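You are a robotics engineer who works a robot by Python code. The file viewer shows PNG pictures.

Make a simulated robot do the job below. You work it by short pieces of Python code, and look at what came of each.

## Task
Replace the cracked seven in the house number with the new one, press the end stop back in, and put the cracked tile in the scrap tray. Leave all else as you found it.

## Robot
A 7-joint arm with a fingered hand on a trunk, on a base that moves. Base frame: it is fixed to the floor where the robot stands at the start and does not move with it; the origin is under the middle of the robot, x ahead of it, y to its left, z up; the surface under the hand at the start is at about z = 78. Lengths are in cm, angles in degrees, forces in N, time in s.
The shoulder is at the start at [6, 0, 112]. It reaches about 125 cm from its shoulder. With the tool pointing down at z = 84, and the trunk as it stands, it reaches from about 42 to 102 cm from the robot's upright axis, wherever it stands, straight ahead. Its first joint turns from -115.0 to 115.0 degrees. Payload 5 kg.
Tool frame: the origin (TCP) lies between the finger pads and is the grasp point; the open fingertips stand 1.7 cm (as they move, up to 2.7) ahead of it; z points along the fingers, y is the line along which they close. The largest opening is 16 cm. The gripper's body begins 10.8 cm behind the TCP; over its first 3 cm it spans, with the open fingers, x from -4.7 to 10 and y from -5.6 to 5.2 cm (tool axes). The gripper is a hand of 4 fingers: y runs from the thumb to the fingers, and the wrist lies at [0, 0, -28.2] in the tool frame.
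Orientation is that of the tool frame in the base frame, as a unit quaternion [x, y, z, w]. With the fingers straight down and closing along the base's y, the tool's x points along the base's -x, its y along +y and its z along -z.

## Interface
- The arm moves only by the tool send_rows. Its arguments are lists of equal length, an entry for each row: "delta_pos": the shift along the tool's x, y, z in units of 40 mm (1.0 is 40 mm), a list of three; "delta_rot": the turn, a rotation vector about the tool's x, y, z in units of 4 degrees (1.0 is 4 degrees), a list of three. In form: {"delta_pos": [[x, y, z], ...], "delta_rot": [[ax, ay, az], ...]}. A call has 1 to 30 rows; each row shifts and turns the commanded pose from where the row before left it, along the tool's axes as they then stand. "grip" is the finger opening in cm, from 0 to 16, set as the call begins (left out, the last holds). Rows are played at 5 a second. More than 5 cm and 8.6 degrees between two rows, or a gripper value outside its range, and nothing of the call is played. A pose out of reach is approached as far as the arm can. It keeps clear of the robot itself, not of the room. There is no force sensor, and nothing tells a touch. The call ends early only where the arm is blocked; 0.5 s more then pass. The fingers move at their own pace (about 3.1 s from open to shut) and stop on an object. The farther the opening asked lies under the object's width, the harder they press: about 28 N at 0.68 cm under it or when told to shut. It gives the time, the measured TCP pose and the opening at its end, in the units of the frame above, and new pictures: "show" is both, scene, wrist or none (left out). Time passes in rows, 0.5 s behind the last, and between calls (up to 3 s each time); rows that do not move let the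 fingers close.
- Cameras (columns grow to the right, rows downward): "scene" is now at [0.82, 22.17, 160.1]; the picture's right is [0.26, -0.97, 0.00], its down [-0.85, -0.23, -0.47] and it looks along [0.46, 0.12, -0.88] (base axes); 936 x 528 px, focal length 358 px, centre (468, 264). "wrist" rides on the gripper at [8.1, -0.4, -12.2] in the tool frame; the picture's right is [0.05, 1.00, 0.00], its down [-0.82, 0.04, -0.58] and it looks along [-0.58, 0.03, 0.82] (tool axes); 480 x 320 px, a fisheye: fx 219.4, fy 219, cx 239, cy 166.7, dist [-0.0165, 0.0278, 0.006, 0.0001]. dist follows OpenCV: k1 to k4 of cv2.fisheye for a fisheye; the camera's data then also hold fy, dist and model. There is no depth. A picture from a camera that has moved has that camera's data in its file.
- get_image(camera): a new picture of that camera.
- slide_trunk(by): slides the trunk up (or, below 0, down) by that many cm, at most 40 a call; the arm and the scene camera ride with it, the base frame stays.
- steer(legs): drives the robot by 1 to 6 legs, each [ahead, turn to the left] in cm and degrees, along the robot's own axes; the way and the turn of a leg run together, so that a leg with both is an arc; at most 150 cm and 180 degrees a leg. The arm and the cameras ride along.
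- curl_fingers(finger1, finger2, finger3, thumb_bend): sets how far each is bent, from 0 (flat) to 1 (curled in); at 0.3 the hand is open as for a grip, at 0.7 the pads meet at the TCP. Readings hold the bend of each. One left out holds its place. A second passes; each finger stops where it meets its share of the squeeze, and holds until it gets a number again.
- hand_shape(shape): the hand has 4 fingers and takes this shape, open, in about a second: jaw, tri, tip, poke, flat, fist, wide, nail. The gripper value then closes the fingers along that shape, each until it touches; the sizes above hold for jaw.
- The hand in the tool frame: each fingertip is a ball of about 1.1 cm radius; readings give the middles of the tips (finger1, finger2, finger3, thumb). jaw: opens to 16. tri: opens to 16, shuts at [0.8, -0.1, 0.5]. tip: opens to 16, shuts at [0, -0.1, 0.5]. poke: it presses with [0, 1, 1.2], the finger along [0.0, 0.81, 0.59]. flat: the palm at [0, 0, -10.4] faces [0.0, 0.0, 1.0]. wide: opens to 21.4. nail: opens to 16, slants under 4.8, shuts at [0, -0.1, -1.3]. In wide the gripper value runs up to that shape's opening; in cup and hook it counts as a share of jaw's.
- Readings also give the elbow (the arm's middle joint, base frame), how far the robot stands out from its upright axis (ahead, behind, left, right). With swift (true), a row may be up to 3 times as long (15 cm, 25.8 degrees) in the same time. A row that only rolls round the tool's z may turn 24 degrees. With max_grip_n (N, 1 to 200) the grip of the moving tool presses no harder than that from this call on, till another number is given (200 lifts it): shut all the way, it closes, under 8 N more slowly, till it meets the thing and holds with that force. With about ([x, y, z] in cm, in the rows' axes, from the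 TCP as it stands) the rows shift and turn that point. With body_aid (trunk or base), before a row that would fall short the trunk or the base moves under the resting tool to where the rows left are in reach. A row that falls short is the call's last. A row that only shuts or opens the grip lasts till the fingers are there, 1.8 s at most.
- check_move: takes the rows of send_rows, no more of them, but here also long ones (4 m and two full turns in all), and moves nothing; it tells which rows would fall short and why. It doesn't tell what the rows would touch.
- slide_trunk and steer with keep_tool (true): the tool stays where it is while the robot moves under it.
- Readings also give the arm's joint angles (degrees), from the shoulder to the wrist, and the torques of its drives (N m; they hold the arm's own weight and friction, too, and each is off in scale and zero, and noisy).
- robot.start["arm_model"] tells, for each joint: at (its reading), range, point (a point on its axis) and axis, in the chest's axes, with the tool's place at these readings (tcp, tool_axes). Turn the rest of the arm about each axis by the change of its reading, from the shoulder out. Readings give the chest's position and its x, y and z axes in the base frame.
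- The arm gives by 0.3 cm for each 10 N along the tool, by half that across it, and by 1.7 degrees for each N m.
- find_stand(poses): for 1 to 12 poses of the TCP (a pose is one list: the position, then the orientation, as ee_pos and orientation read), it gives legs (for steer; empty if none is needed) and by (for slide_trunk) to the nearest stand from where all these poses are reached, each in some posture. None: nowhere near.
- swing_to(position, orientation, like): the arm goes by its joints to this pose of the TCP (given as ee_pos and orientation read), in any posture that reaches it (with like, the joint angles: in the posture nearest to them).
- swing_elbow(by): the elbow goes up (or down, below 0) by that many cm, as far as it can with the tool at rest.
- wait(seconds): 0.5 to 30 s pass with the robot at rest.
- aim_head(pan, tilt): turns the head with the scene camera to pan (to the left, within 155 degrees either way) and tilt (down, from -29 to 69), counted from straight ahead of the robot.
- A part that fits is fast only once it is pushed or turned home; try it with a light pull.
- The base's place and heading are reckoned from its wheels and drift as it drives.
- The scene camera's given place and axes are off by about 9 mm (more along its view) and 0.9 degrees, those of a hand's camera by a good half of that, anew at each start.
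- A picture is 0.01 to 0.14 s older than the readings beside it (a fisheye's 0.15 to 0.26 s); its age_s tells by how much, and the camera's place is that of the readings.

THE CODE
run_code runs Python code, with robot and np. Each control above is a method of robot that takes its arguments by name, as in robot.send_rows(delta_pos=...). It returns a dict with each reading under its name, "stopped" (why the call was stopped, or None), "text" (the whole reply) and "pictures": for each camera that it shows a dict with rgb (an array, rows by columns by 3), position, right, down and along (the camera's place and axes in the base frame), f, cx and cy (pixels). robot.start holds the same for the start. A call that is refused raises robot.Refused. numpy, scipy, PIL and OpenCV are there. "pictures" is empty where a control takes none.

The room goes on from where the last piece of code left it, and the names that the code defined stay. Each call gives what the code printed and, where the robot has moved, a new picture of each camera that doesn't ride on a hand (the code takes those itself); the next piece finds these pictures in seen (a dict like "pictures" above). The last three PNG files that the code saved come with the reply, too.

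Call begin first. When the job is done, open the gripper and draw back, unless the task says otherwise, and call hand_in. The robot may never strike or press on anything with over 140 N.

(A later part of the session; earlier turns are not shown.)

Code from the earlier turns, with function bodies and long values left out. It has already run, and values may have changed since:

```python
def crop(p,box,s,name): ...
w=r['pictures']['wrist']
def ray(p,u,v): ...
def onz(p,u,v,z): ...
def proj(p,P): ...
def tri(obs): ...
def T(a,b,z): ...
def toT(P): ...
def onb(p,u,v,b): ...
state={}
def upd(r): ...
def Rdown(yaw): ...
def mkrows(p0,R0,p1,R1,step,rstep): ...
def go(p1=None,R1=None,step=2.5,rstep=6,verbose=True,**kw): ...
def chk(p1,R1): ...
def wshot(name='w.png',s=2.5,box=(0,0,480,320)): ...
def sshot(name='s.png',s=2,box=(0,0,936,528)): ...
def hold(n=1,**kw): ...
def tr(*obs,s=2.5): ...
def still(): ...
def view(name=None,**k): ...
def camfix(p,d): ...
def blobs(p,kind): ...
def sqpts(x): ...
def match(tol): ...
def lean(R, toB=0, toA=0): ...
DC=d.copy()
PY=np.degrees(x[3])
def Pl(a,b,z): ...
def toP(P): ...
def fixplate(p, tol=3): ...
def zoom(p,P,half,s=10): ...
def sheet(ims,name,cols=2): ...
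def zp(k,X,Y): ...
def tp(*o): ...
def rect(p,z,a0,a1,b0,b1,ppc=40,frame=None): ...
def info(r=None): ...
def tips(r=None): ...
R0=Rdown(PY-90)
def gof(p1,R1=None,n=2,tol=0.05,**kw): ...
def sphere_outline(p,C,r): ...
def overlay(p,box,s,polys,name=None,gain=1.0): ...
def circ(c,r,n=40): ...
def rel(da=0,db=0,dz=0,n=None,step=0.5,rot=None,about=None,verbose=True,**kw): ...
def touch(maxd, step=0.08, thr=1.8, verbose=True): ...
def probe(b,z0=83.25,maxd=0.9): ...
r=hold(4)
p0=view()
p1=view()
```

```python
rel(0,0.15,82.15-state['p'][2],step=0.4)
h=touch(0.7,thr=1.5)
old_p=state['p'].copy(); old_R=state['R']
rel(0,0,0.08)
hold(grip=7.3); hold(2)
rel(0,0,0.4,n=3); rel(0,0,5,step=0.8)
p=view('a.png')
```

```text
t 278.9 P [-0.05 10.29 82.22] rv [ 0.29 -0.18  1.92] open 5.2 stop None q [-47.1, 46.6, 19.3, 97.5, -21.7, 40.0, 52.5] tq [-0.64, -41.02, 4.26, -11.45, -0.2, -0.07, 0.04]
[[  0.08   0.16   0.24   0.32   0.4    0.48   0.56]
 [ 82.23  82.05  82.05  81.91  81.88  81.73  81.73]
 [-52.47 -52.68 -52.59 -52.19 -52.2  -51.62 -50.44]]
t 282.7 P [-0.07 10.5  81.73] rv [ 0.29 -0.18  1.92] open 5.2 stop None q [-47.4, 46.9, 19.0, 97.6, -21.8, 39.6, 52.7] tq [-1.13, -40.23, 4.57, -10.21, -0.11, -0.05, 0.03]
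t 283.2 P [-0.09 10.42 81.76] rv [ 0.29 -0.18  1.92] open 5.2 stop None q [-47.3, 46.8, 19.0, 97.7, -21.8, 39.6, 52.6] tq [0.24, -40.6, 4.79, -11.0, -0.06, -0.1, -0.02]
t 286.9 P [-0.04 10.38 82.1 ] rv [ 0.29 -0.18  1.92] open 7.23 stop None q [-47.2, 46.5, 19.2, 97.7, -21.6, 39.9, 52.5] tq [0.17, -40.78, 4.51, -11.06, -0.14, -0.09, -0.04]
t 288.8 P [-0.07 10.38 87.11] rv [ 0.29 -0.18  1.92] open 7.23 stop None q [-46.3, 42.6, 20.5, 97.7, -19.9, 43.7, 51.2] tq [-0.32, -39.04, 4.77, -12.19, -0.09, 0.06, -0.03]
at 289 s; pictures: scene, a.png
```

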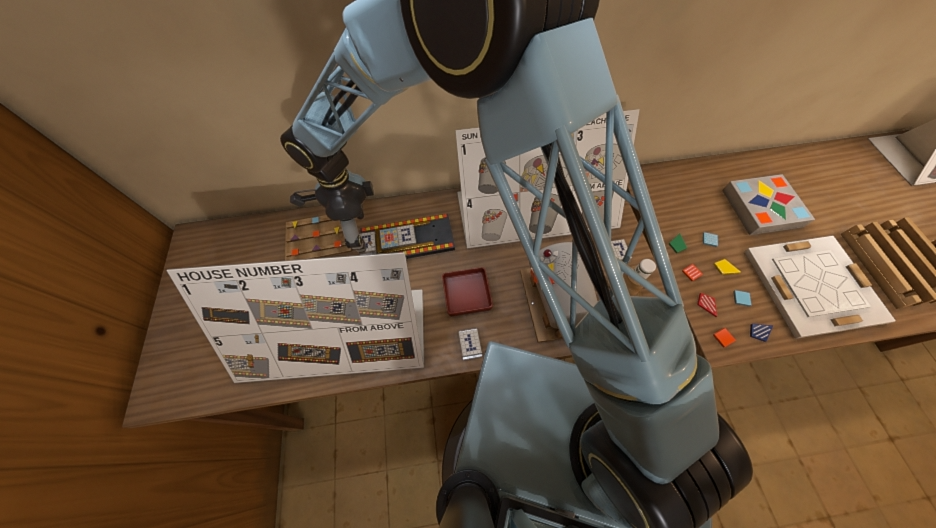

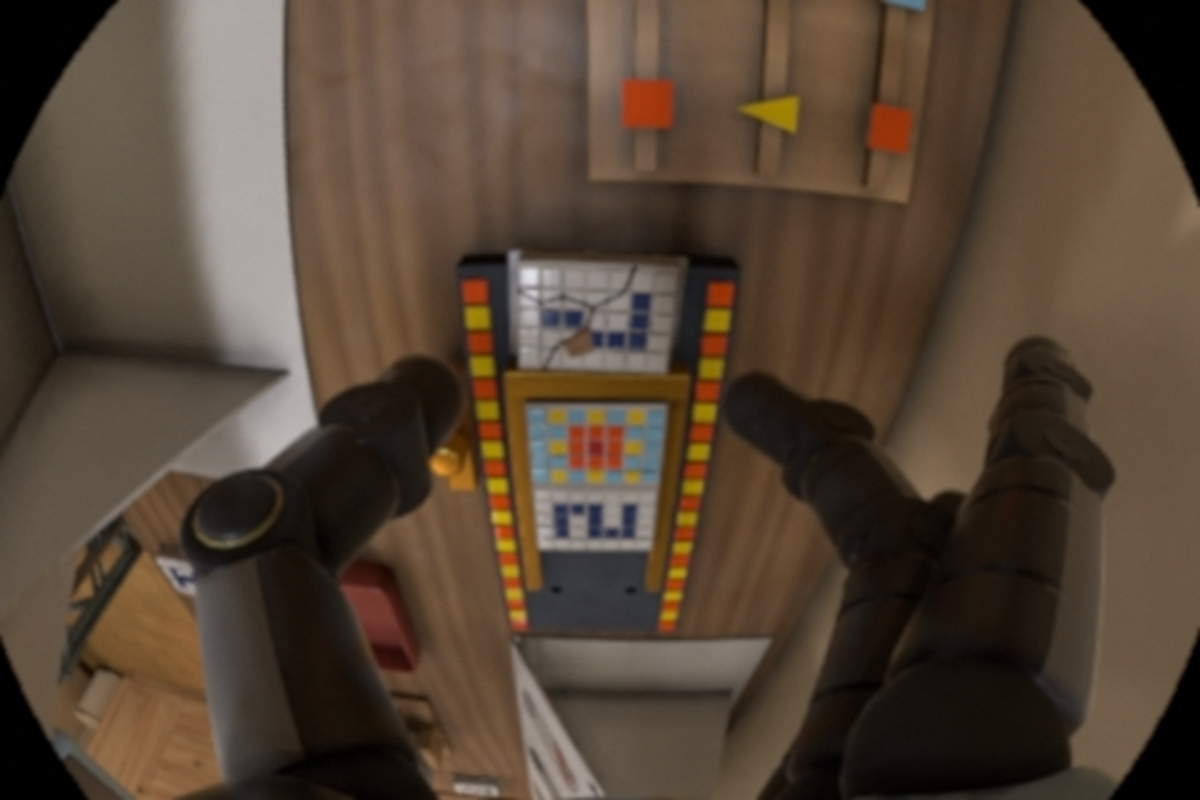

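```python
go(Pl(0,6,98),R0)
go(Pl(-2,-3,112),R0)
go(T(52,-22,110),Rdown(23.8-90))
n1=view('a.png')
go(T(52,-28,104),Rdown(23.8-90))
n2=view('b.png')
sshot('c.png',5,(520,190,720,350))
```

```text
t 290.7 P [-0.06  5.96 97.85] rv [-0.23  0.28  0.27] open 7.23 stop None q [-39.6, 32.7, 24.6, 99.8, -16.8, 50.8, 44.6] tq [-0.69, -35.36, 4.17, -13.59, -0.13, -0.03, 0.05]
t 292.5 P [ -1.68  -3.13 112.04] rv [0.06 0.1  0.27] open 7.23 stop None q [-29.9, 18.8, 26.8, 101.0, -9.4, 62.5, 33.0] tq [-0.36, -28.4, 2.46, -15.46, -0.22, -0.01, 0.04]
t 297.0 P [-12.43 -50.45 110.31] rv [ 0.1  -0.06  3.  ] open 7.23 stop None q [5.2, 6.6, 6.9, 117.8, -1.1, 55.7, -21.8] tq [0.19, -20.76, 0.33, -14.67, -0.11, -0.01, 0.02]
t 298.7 P [-12.79 -56.83 104.12] rv [0.16 0.04 3.  ] open 7.23 stop None q [9.0, 13.4, 4.4, 118.0, -1.5, 48.8, -27.8] tq [-0.47, -24.78, 0.29, -13.26, -0.12, -0.11, 0.01]
at 299 s; pictures: scene, a.png, b.png, c.png
```

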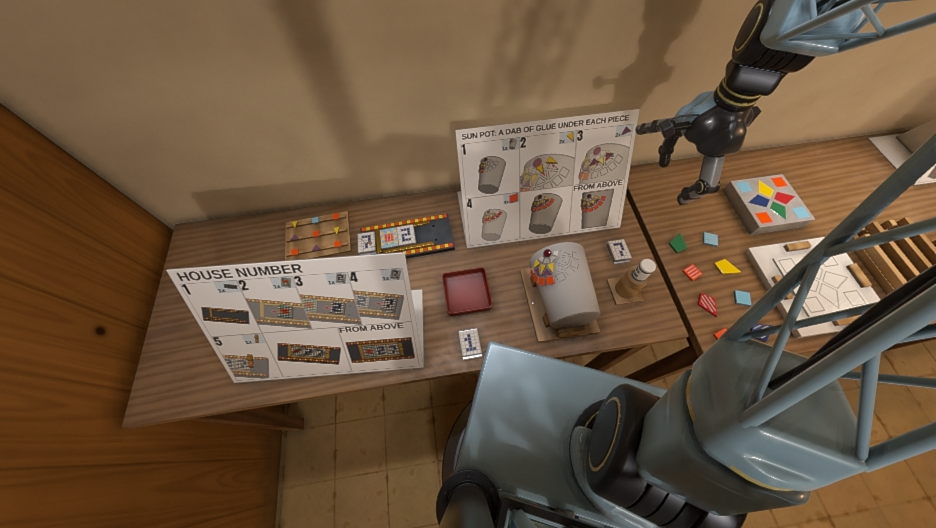

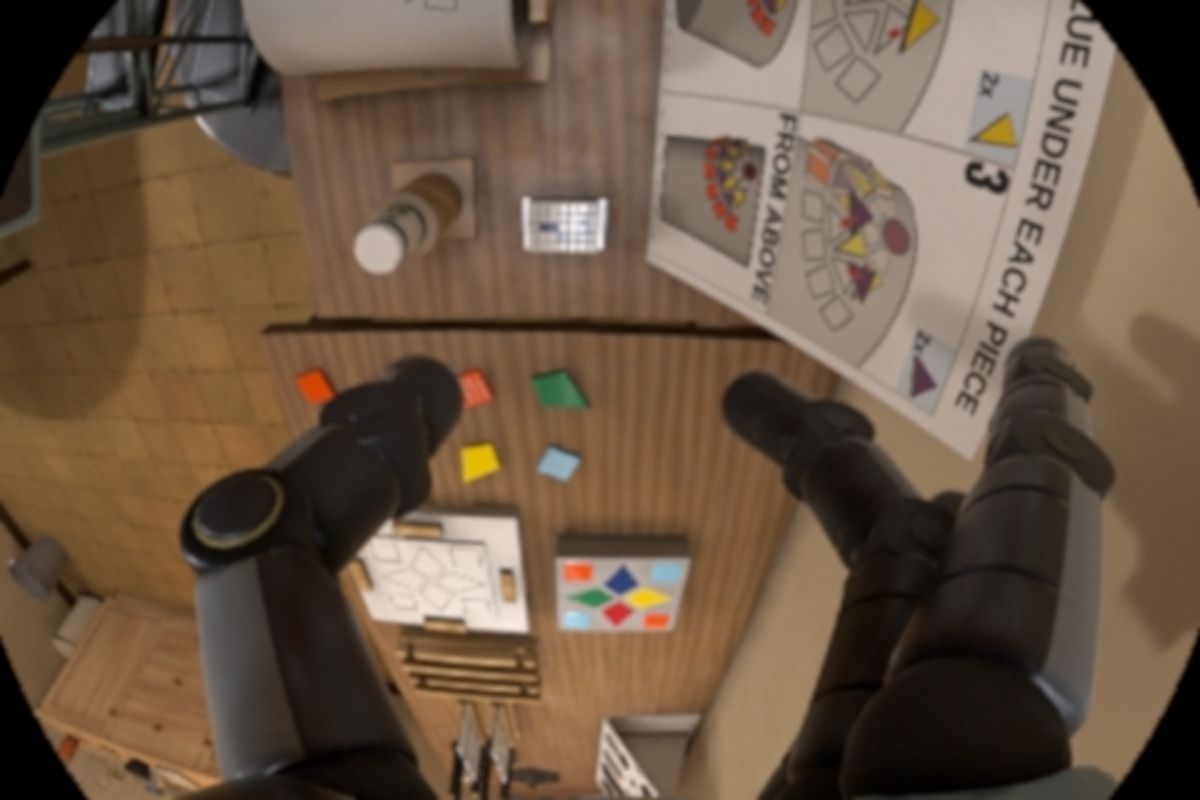

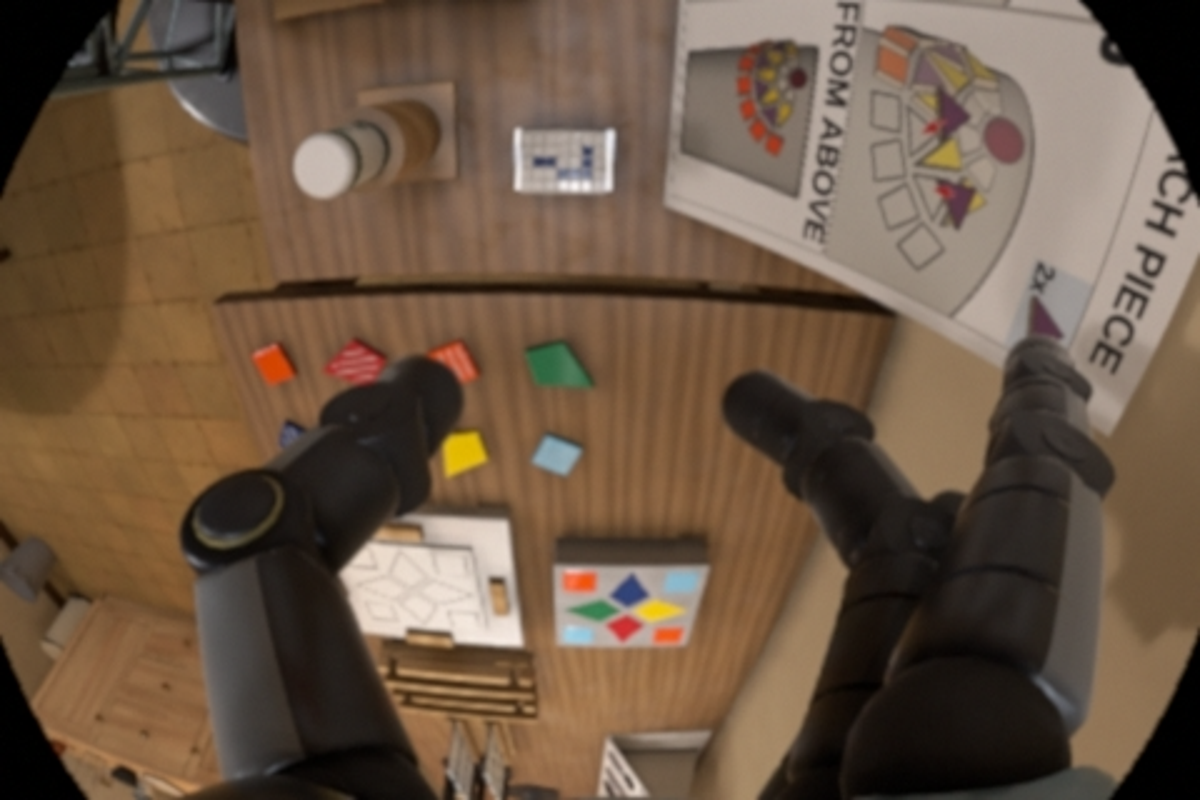

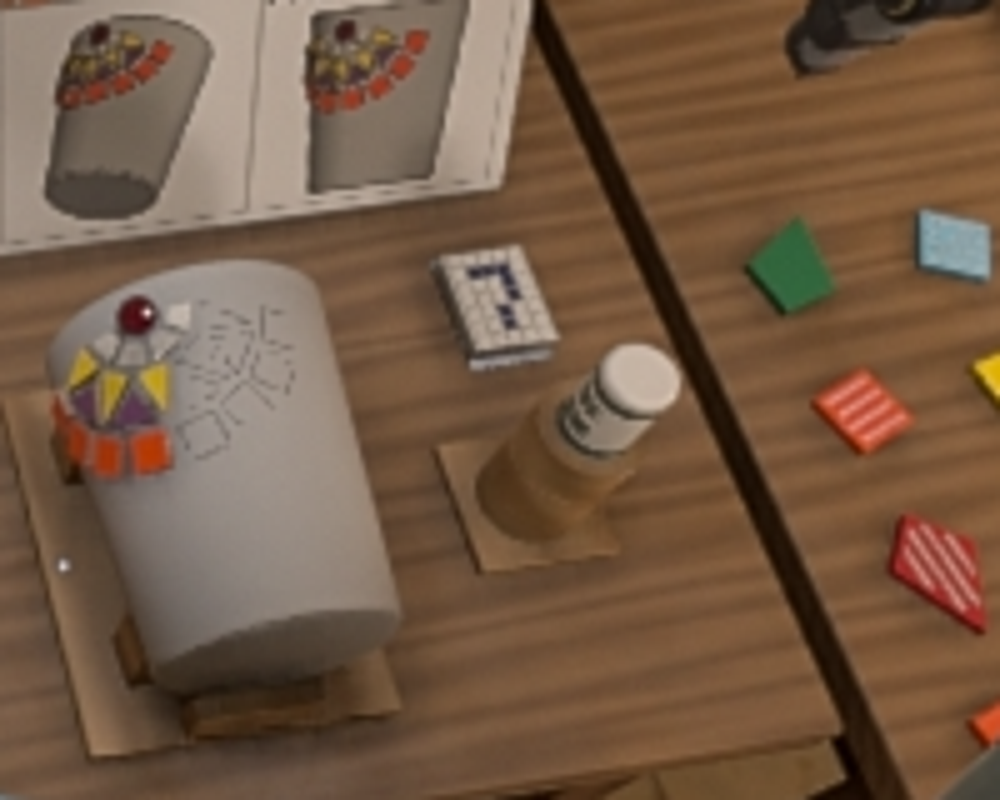

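```python
N1,N2=camfix(n1,DC),camfix(n2,DC); W0=camfix(w,DC)
def oz(p,u,v,z,s=2.5): return toT(onz(p,(u+.5)/s-.5,(v+.5)/s-.5,z))
print('glue top',tr((N1,380,249),(N2,325,165),(W0,65,243)))
print('glue base sq',oz(N2,455,84,78.5),oz(N2,457,178,78.5),oz(N2,357,91,78.5))
print('card BR',oz(N1,646,261,78.2),oz(N2,665,206,78.2),'edge',oz(N2,680,0,78.2))
print('card TR',tr((N1,970,460),(N2,1108,435)))
print('pot rim',tr((N1,516,66),(W0,295,247)))
print('pot base corner',oz(N1,549,78,78.8),oz(N1,318,98,78.8))
for u,v in((521,128),(608,130),(607,194),(521,192)): print('tile',oz(N2,u,v,79.5))
def intool(p,u,v,xpl,s=2.5):
    q=camfix(p,DC); d_=p['tR'].inv().apply(ray(q,(u+.5)/s-.5,(v+.5)/s-.5)); o=p['tR'].inv().apply(q['position']-p['tp'])
    return o+d_*(xpl-o[0])/d_[0]
print('thumb j1',intool(n2,238,513,1.6),'j2',intool(n2,368,407,1.5),'outer',intool(n2,181,530,1.6))
print('f2 j2',intool(n2,838,418,1.3))
print('f1 j1',intool(n2,1065,452,4.3),'j2',intool(n2,1065,372,4.3))
rect(N2,79.5,43,58,-33,-18,60,frame=T).save('a.png')
```

```text
glue top (array([ 39.23, -23.17,  91.69]), [0.12, 0.12, 0.06])
glue base sq [ 42.4  -19.82  78.5 ] [ 42.42 -26.47  78.5 ] [ 35.36 -19.74  78.5 ]
card BR [ 56.97 -28.32  78.2 ] [ 56.92 -28.15  78.2 ] edge [ 56.75 -13.59  78.2 ]
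card TR (array([ 72.23, -28.12, 104.24]), [0.06, 0.06])
pot rim (array([ 47.08, -12.58,  87.66]), [0.05, 0.05])
pot base corner [ 48.45 -13.29  78.8 ] [ 29.5  -13.75  78.8 ]
tile [ 46.99 -22.9   79.5 ]
tile [ 52.61 -22.88  79.5 ]
tile [ 52.78 -27.28  79.5 ]
tile [ 47.04 -27.32  79.5 ]
thumb j1 [ 1.6  -6.78 -5.98] j2 [ 1.5  -5.29 -2.18] outer [ 1.6  -7.86 -6.6 ]
f2 j2 [ 1.3   6.03 -1.67]
f1 j1 [ 4.3   7.65 -6.85] j2 [ 4.3  10.56 -3.86]
at 299 s; pictures: a.png
```

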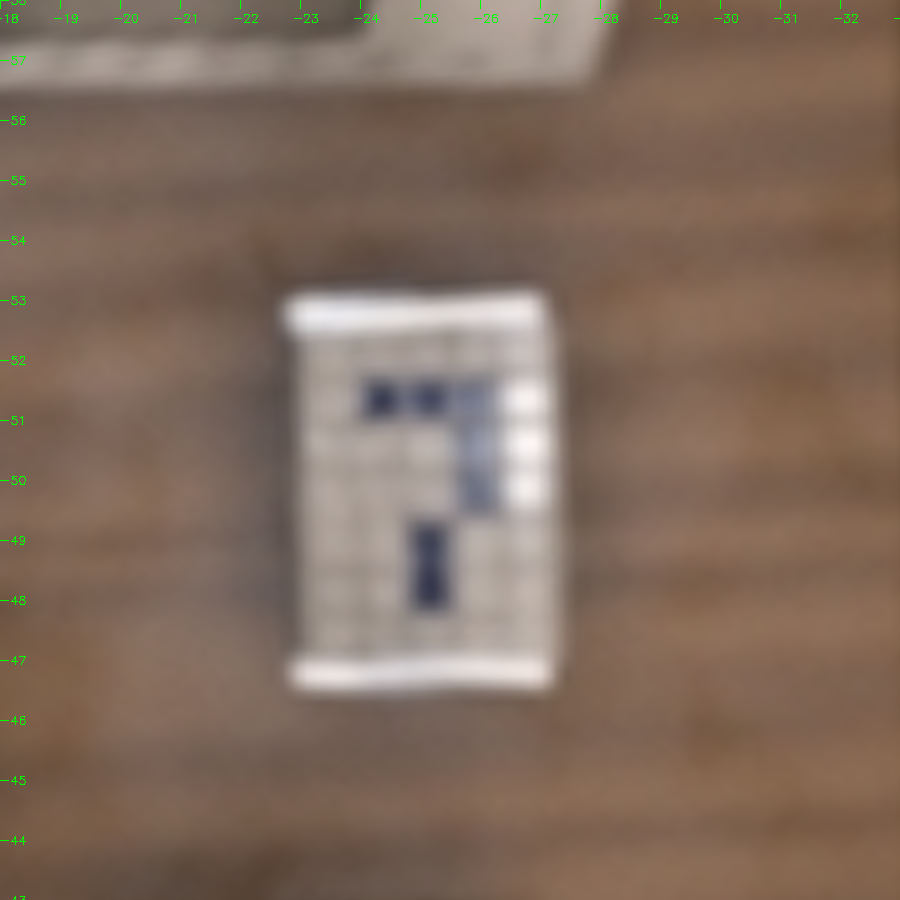

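```python
def info(r=None):
    r=r or state['r']; F=toP if FR=='P' else toT
    print('t',r['time_s'],FR,F(r['ee_pos']),'rv',np.degrees((state['R']*Rdown(PY-90).inv()).as_rotvec()),'open',r['opening'],'stop',r['stopped'],'tq',r['joint torques'])
FR='T'
Rn=Rdown(24.5-90)
gof(T(50.1,-25.2,97),Rn)
r=upd(robot.curl_fingers(finger1=0.52,finger3=0.52)); r=hold(5); print(r['fingertips'],r['bend'])
gof(T(50.1,-25.2,92),Rn)
n3=view('a.png'); N3=camfix(n3,DC)
rect(N3,79.5,43,58,-33,-18,60,frame=T).save('b.png')
```

```text
t 301.4 T [ 50.04 -25.13  97.07] rv [-0.32 -0.08 -2.59] open 7.23 stop None tq [-0.17, -24.95, 0.49, -11.72, -0.14, 0.04, 0.01]
[[2.98, 9.89, 0.39], [0.01, 4.69, 0.6], [-3.02, 8.86, 0.9], [-0.03, -4.93, 0.4]] [0.22, 0.52, 0.31, 0.45]
t 306.6 T [ 50.16 -25.35  92.19] rv [-0.2   0.12 -2.59] open 13.77 stop None tq [0.1, -27.03, 0.91, -9.98, -0.07, -0.1, -0.06]
at 307 s; pictures: scene, a.png, b.png
```

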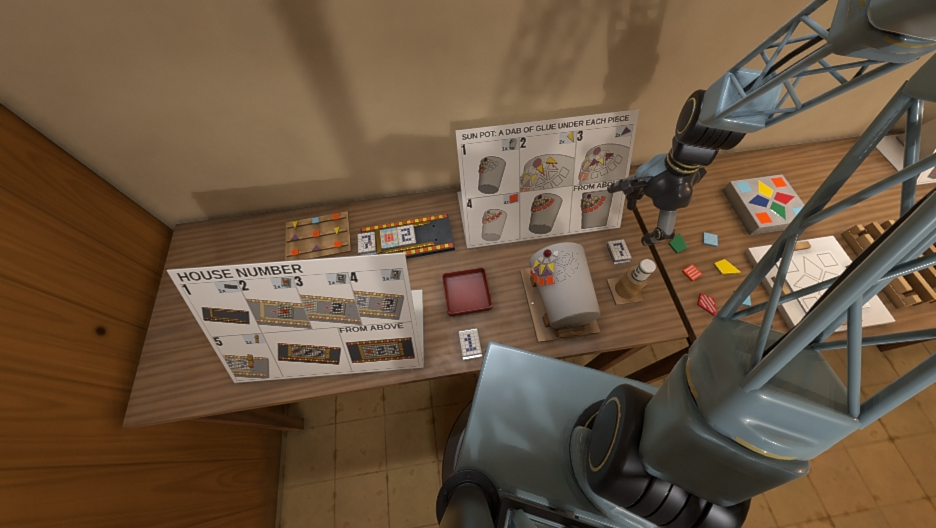

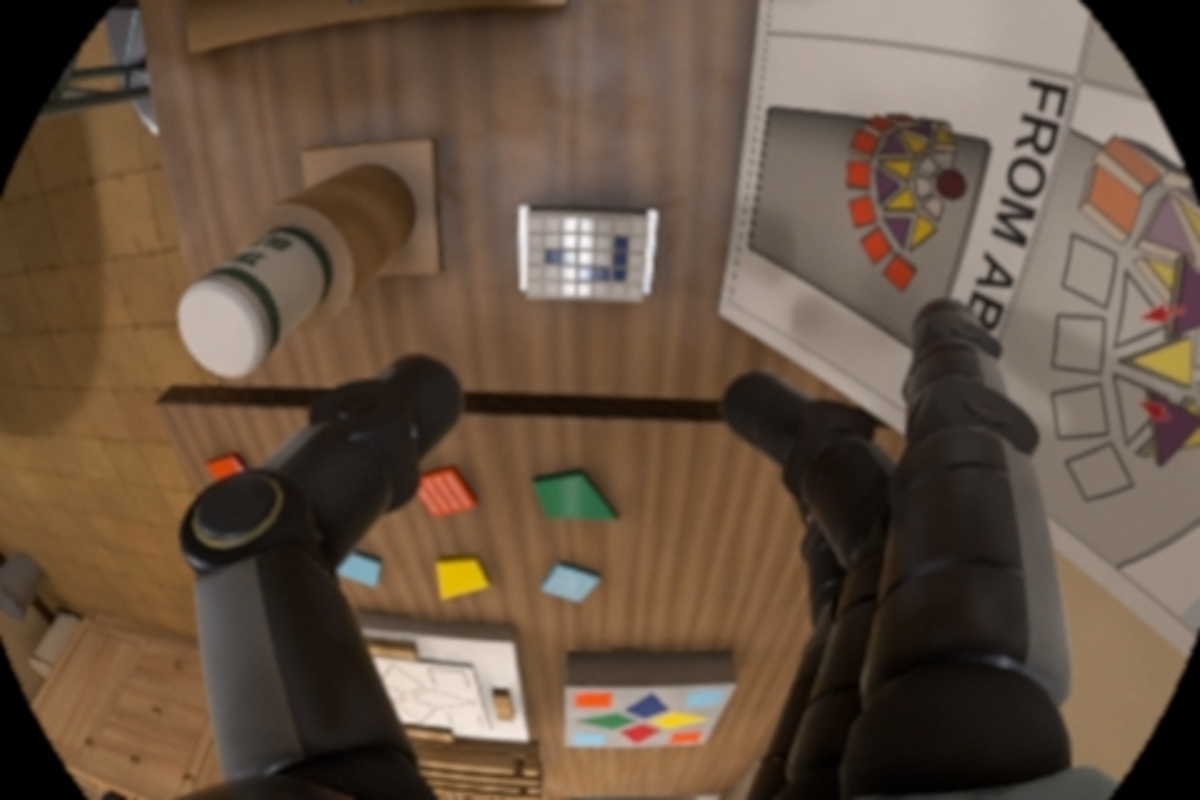

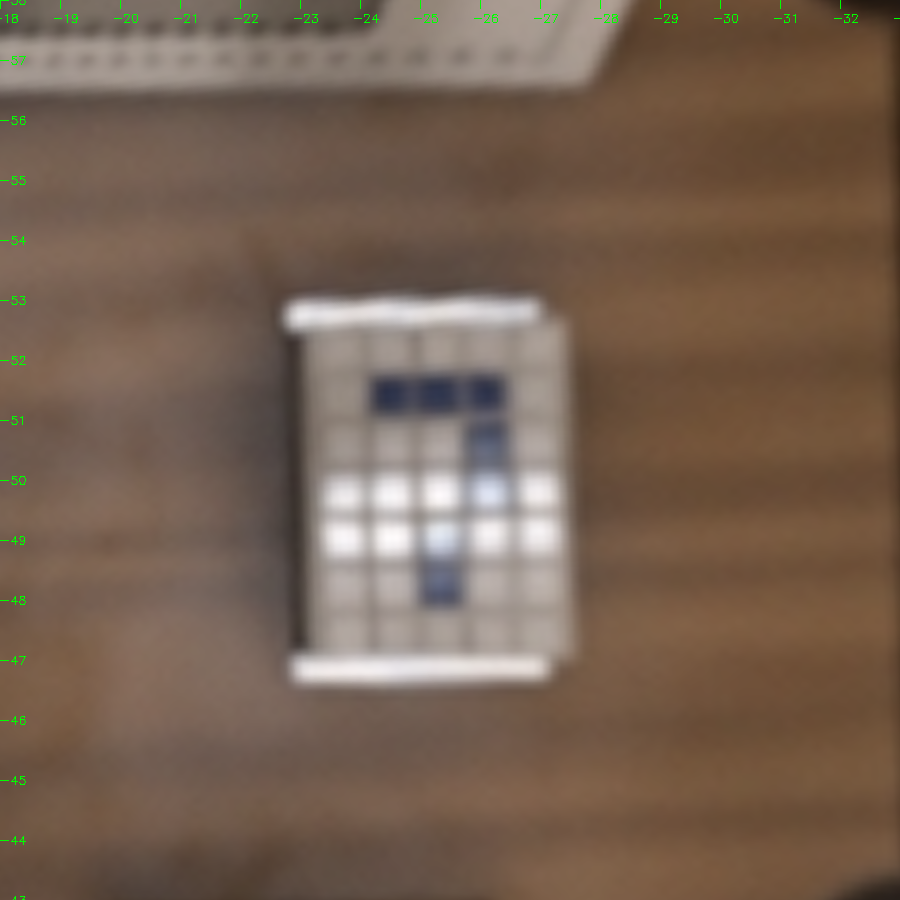

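```python
r=hold(1,max_grip_n=20); print(r['fingertips'],r['bend'],r['shape'])
r=upd(robot.curl_fingers(finger1=0.52,finger3=0.52)); print(r['fingertips'],r['bend'])
r=hold(5); print(r['fingertips'],r['bend'])
p=view('a.png')
```

```text
[[3.0, 9.61, 0.65], [0.01, 4.69, 0.6], [-3.03, 6.72, 1.17], [-0.03, -4.93, 0.4]] [0.25, 0.52, 0.41, 0.46] fingers
[[2.99, 7.5, 1.02], [0.01, 4.69, 0.6], [-2.95, 4.99, 0.84], [-0.01, -4.95, 0.5]] [0.37, 0.52, 0.5, 0.51]
[[2.98, 5.34, 0.91], [0.01, 4.69, 0.6], [-2.96, 4.71, 0.74], [-0.01, -4.95, 0.5]] [0.48, 0.52, 0.52, 0.51]
at 311 s; pictures: scene, a.png
```

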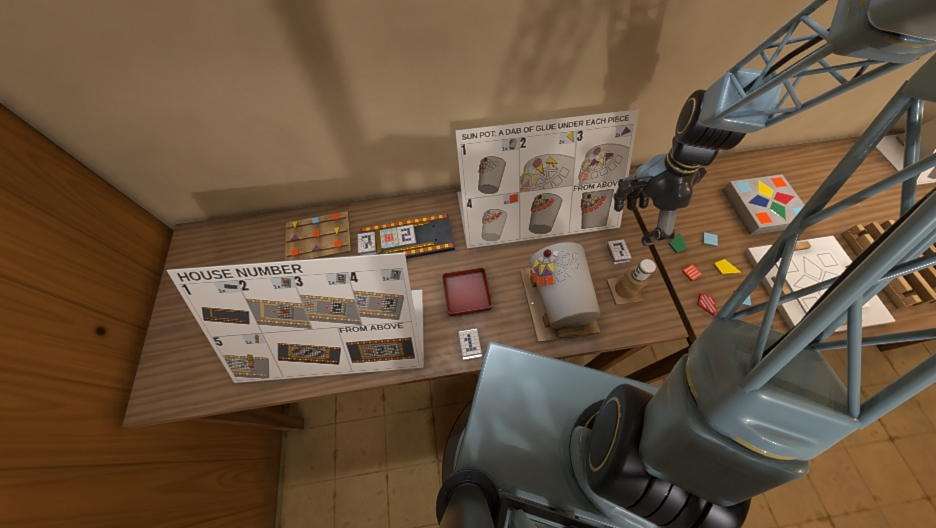

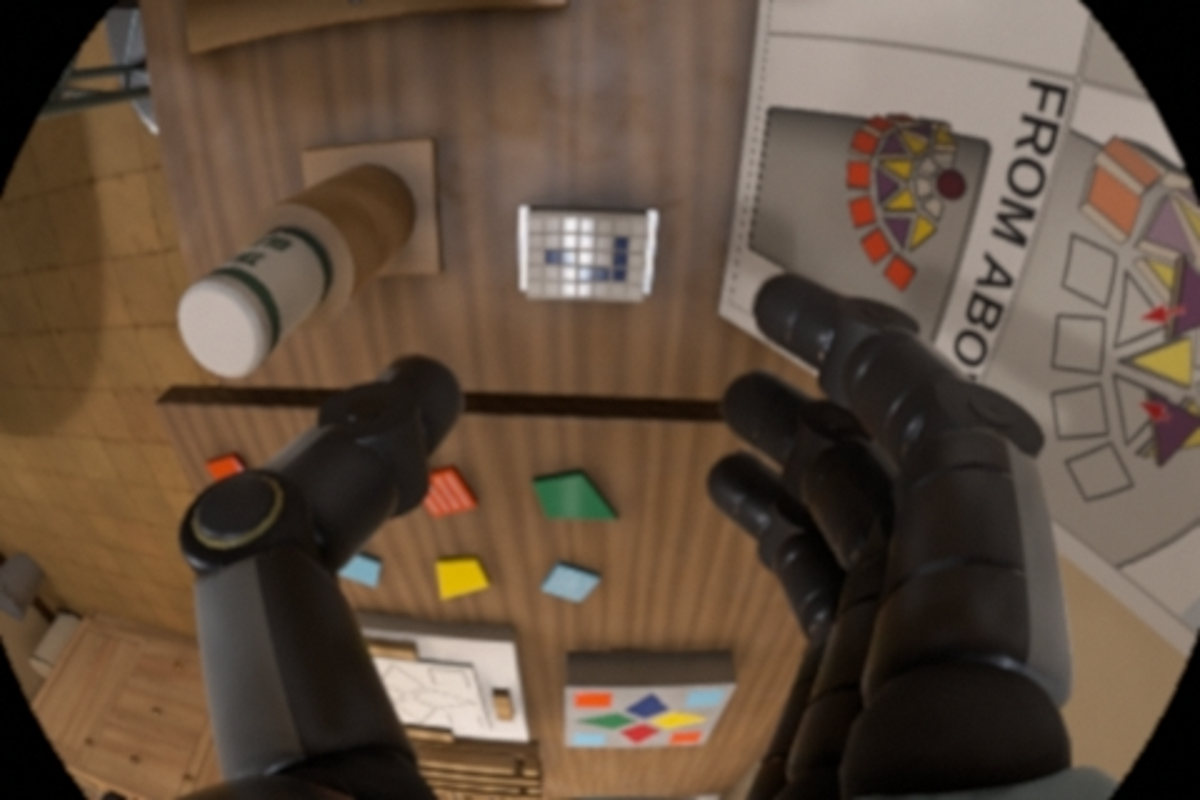

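```python
print('glue top',tr((N1,380,249),(N2,325,165),(N3,221,327)))
print('holder top / base', oz(N3,415,205,78.7))
r=hold(3); print(r['fingertips'],r['bend'])
gof(T(50.1,-25.3,86),Rn,step=1.0)
n4=view('a.png'); N4=camfix(n4,DC)
sheet([rect(N4,79.5,45,55,-31,-20,60,frame=T),rect(N3,79.5,45,55,-31,-20,60,frame=T)],'b.png')
```

```text
glue top (array([ 39.45, -23.05,  92.21]), [0.07, 0.06, 0.04])
holder top / base [ 41.44 -23.04  78.7 ]
[[3.01, 4.75, 0.68], [0.01, 4.69, 0.6], [-2.96, 4.71, 0.74], [-0.01, -4.95, 0.5]] [0.52, 0.52, 0.52, 0.52]
t 314.8 T [ 50.07 -25.11  85.97] rv [ 0.39 -0.24 -2.69] open 8.58 stop None tq [-0.04, -29.4, 1.28, -8.13, -0.02, -0.08, -0.03]
at 315 s; pictures: scene, a.png, b.png
```

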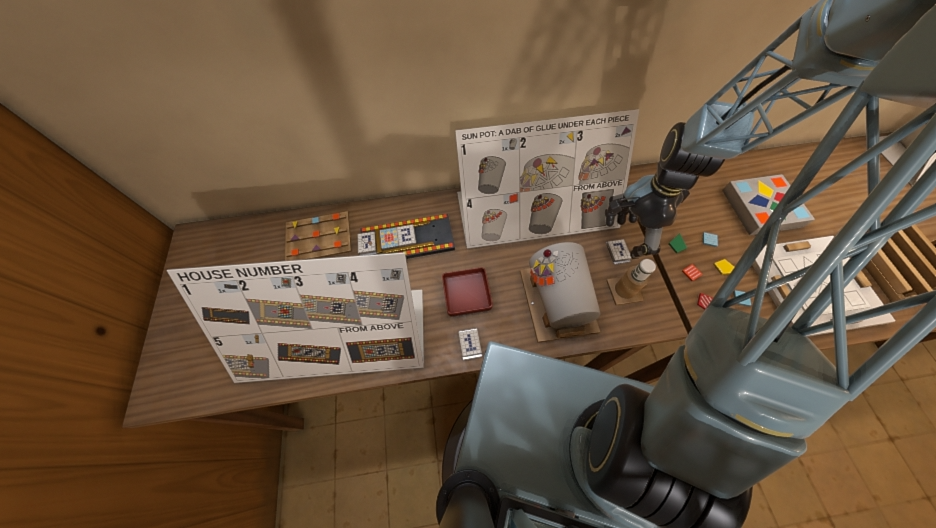

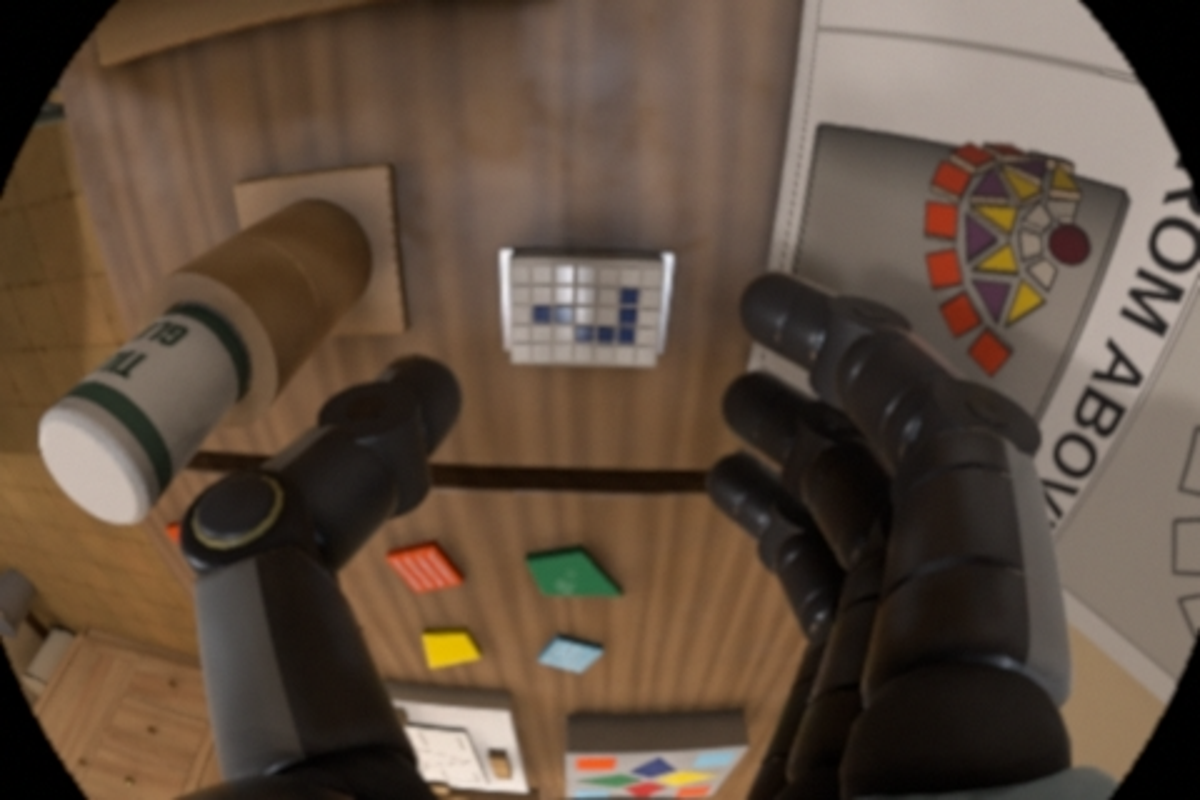

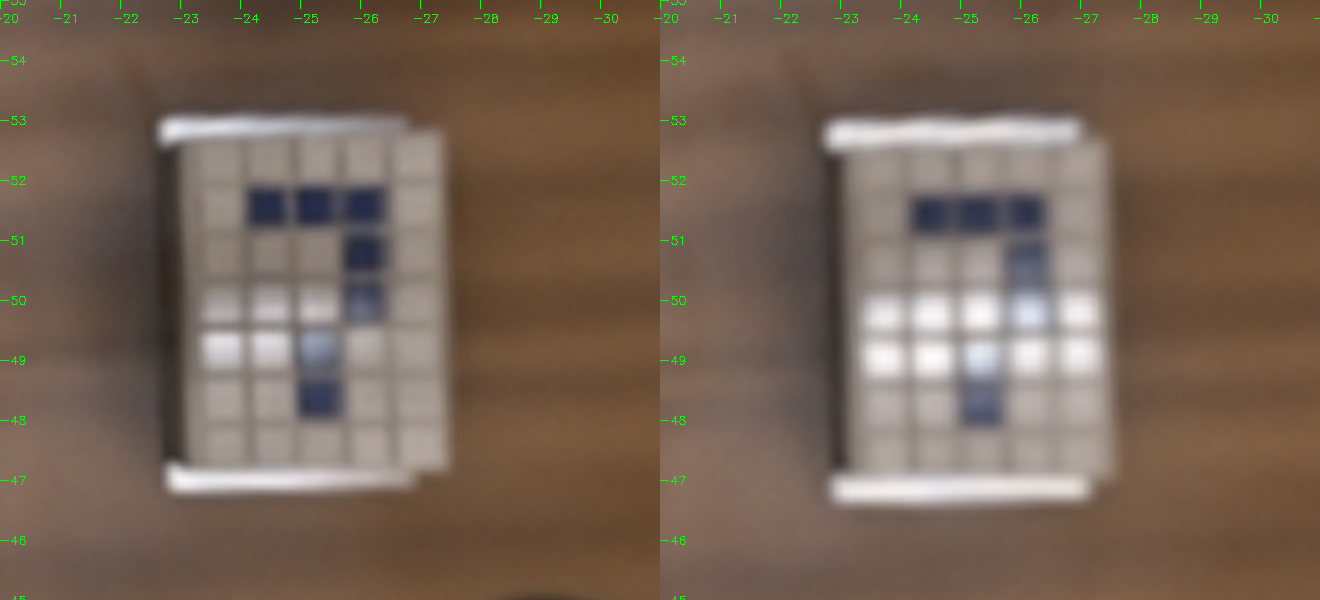

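```python
gof(T(50.0,-25.45,83),Rdown(25.0-90),step=0.8)
rel(0,0,80.8-state['p'][2],step=0.5)
p0=view('a.png')
h=touch(1.0,thr=1.5)
p=view('b.png')
```

```text
t 317.7 T [ 49.93 -25.31  82.97] rv [-0.08 -0.35 -2.18] open 8.58 stop None tq [0.35, -30.23, 0.71, -7.58, -0.13, -0.02, -0.03]
t 319.0 T [ 50.02 -25.46  80.81] rv [-0.08 -0.35 -2.18] open 8.58 stop None tq [-0.06, -31.77, 0.63, -7.12, -0.09, -0.06, -0.03]
[[  0.08   0.16   0.24   0.32   0.4    0.48   0.56   0.64   0.72   0.8    0.88   0.96   1.04]
 [ 80.73  80.71  80.5   80.52  80.42  80.45  80.31  80.11  80.12  80.13  80.04  79.94  79.92]
 [-38.27 -37.68 -38.48 -38.17 -38.73 -38.15 -37.94 -38.55 -38.56 -38.48 -38.37 -37.28 -37.66]]
t 325.4 T [ 50.11 -25.45  79.92] rv [-0.08 -0.35 -2.18] open 8.54 stop None tq [-0.61, -30.96, 0.32, -6.7, -0.13, 0.03, 0.08]
at 326 s; pictures: scene, a.png, b.png
```

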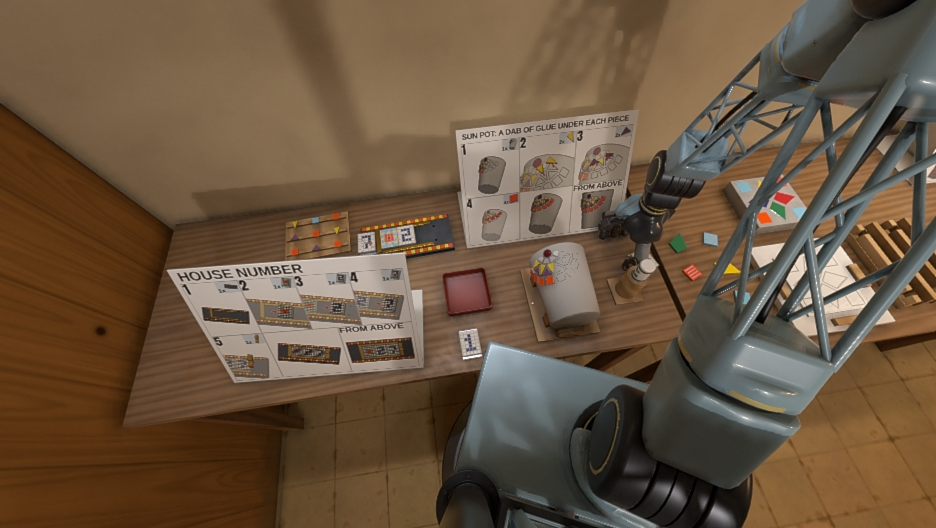

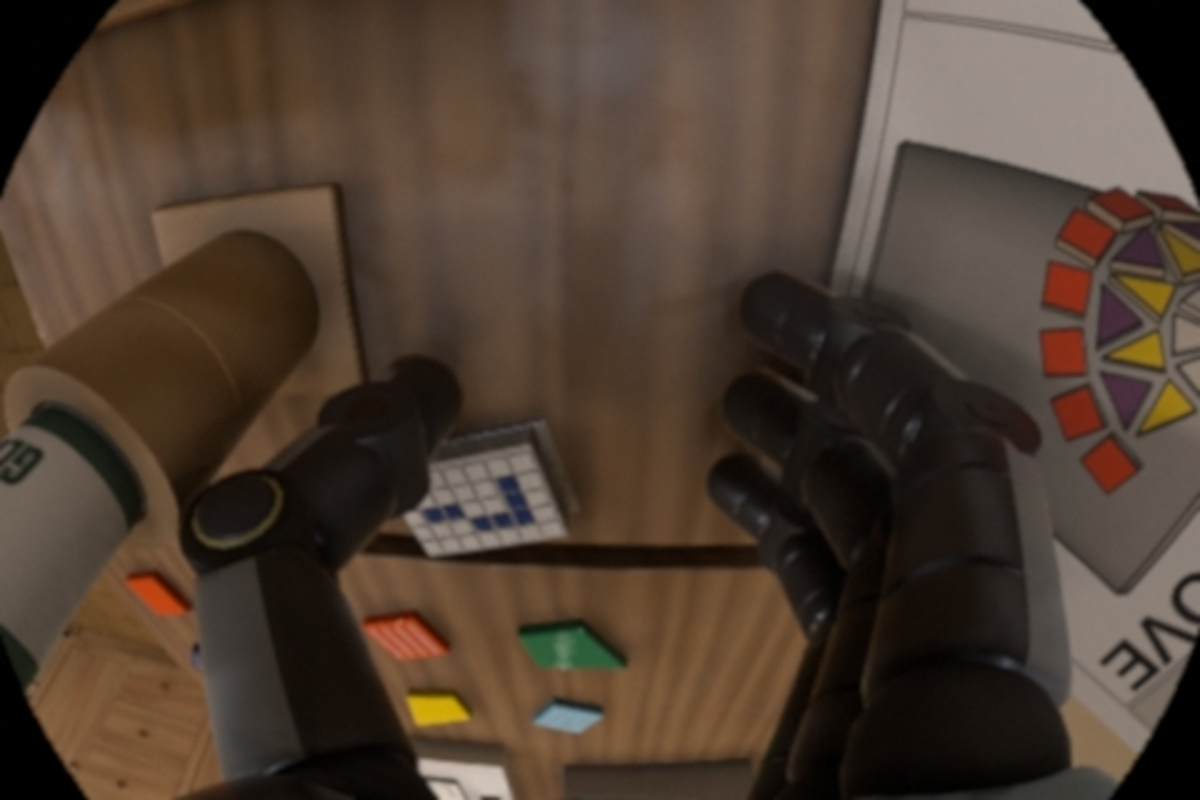

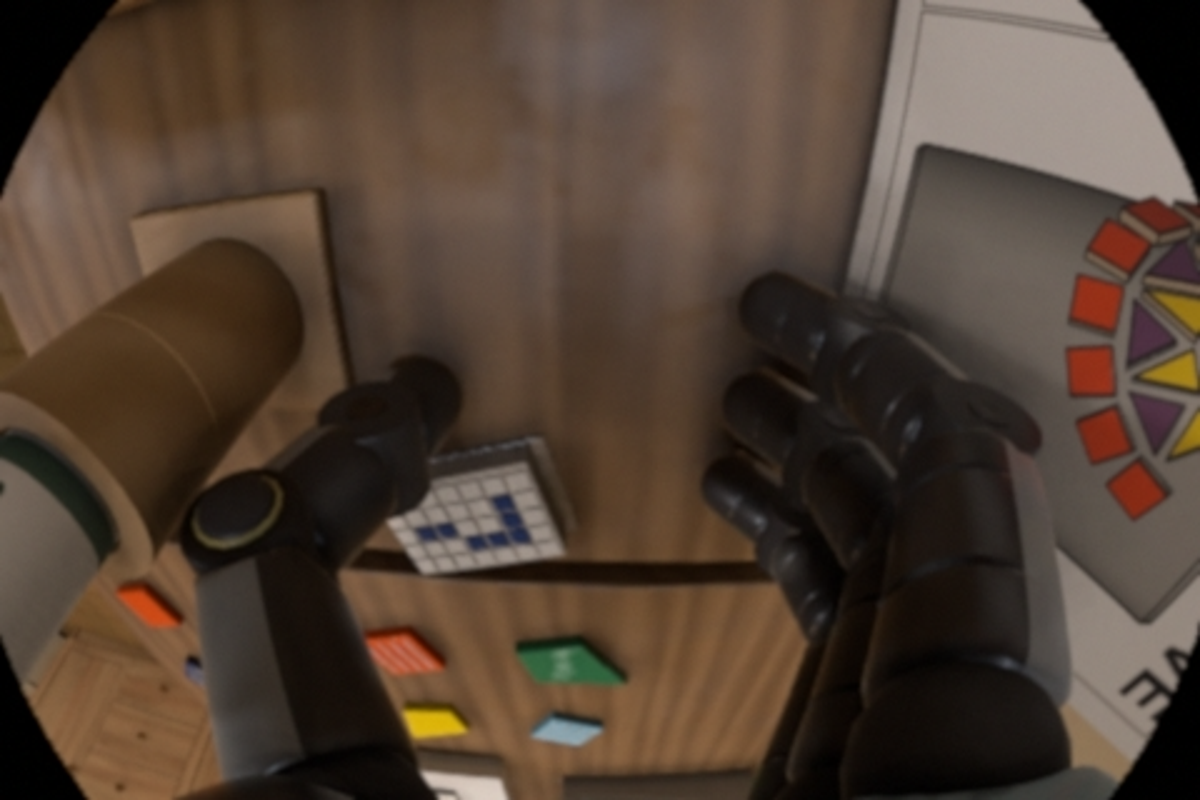

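```python
ztab_touch=state['p'][2]
print(state['r']['fingertips'])
Nb=camfix(p,DC)
rel(0,0,1,step=0.3); rel(0,0,6,step=1)
n5=view('a.png'); N5=camfix(n5,DC)
sheet([rect(Nb,79.5,40,55,-37,-24,50,frame=T),rect(N5,79.5,40,55,-37,-24,50,frame=T)],'b.png')
sshot('c.png',6,(560,190,720,320))
```

```text
[[2.92, 4.54, 0.64], [0.01, 4.69, 0.6], [-3.04, 4.58, 0.58], [-0.01, -4.95, 0.5]]
t 327.2 T [ 50.11 -25.61  80.82] rv [ 0.02 -0.41 -2.08] open 8.6 stop None tq [0.24, -30.82, 0.82, -6.8, -0.05, 0.04, -0.02]
t 328.9 T [ 50.13 -25.4   87.02] rv [ 0.02 -0.41 -2.08] open 8.6 stop None tq [0.09, -28.5, 0.8, -8.97, -0.06, 0.04, -0.03]
at 329 s; pictures: scene, a.png, b.png, c.png
```

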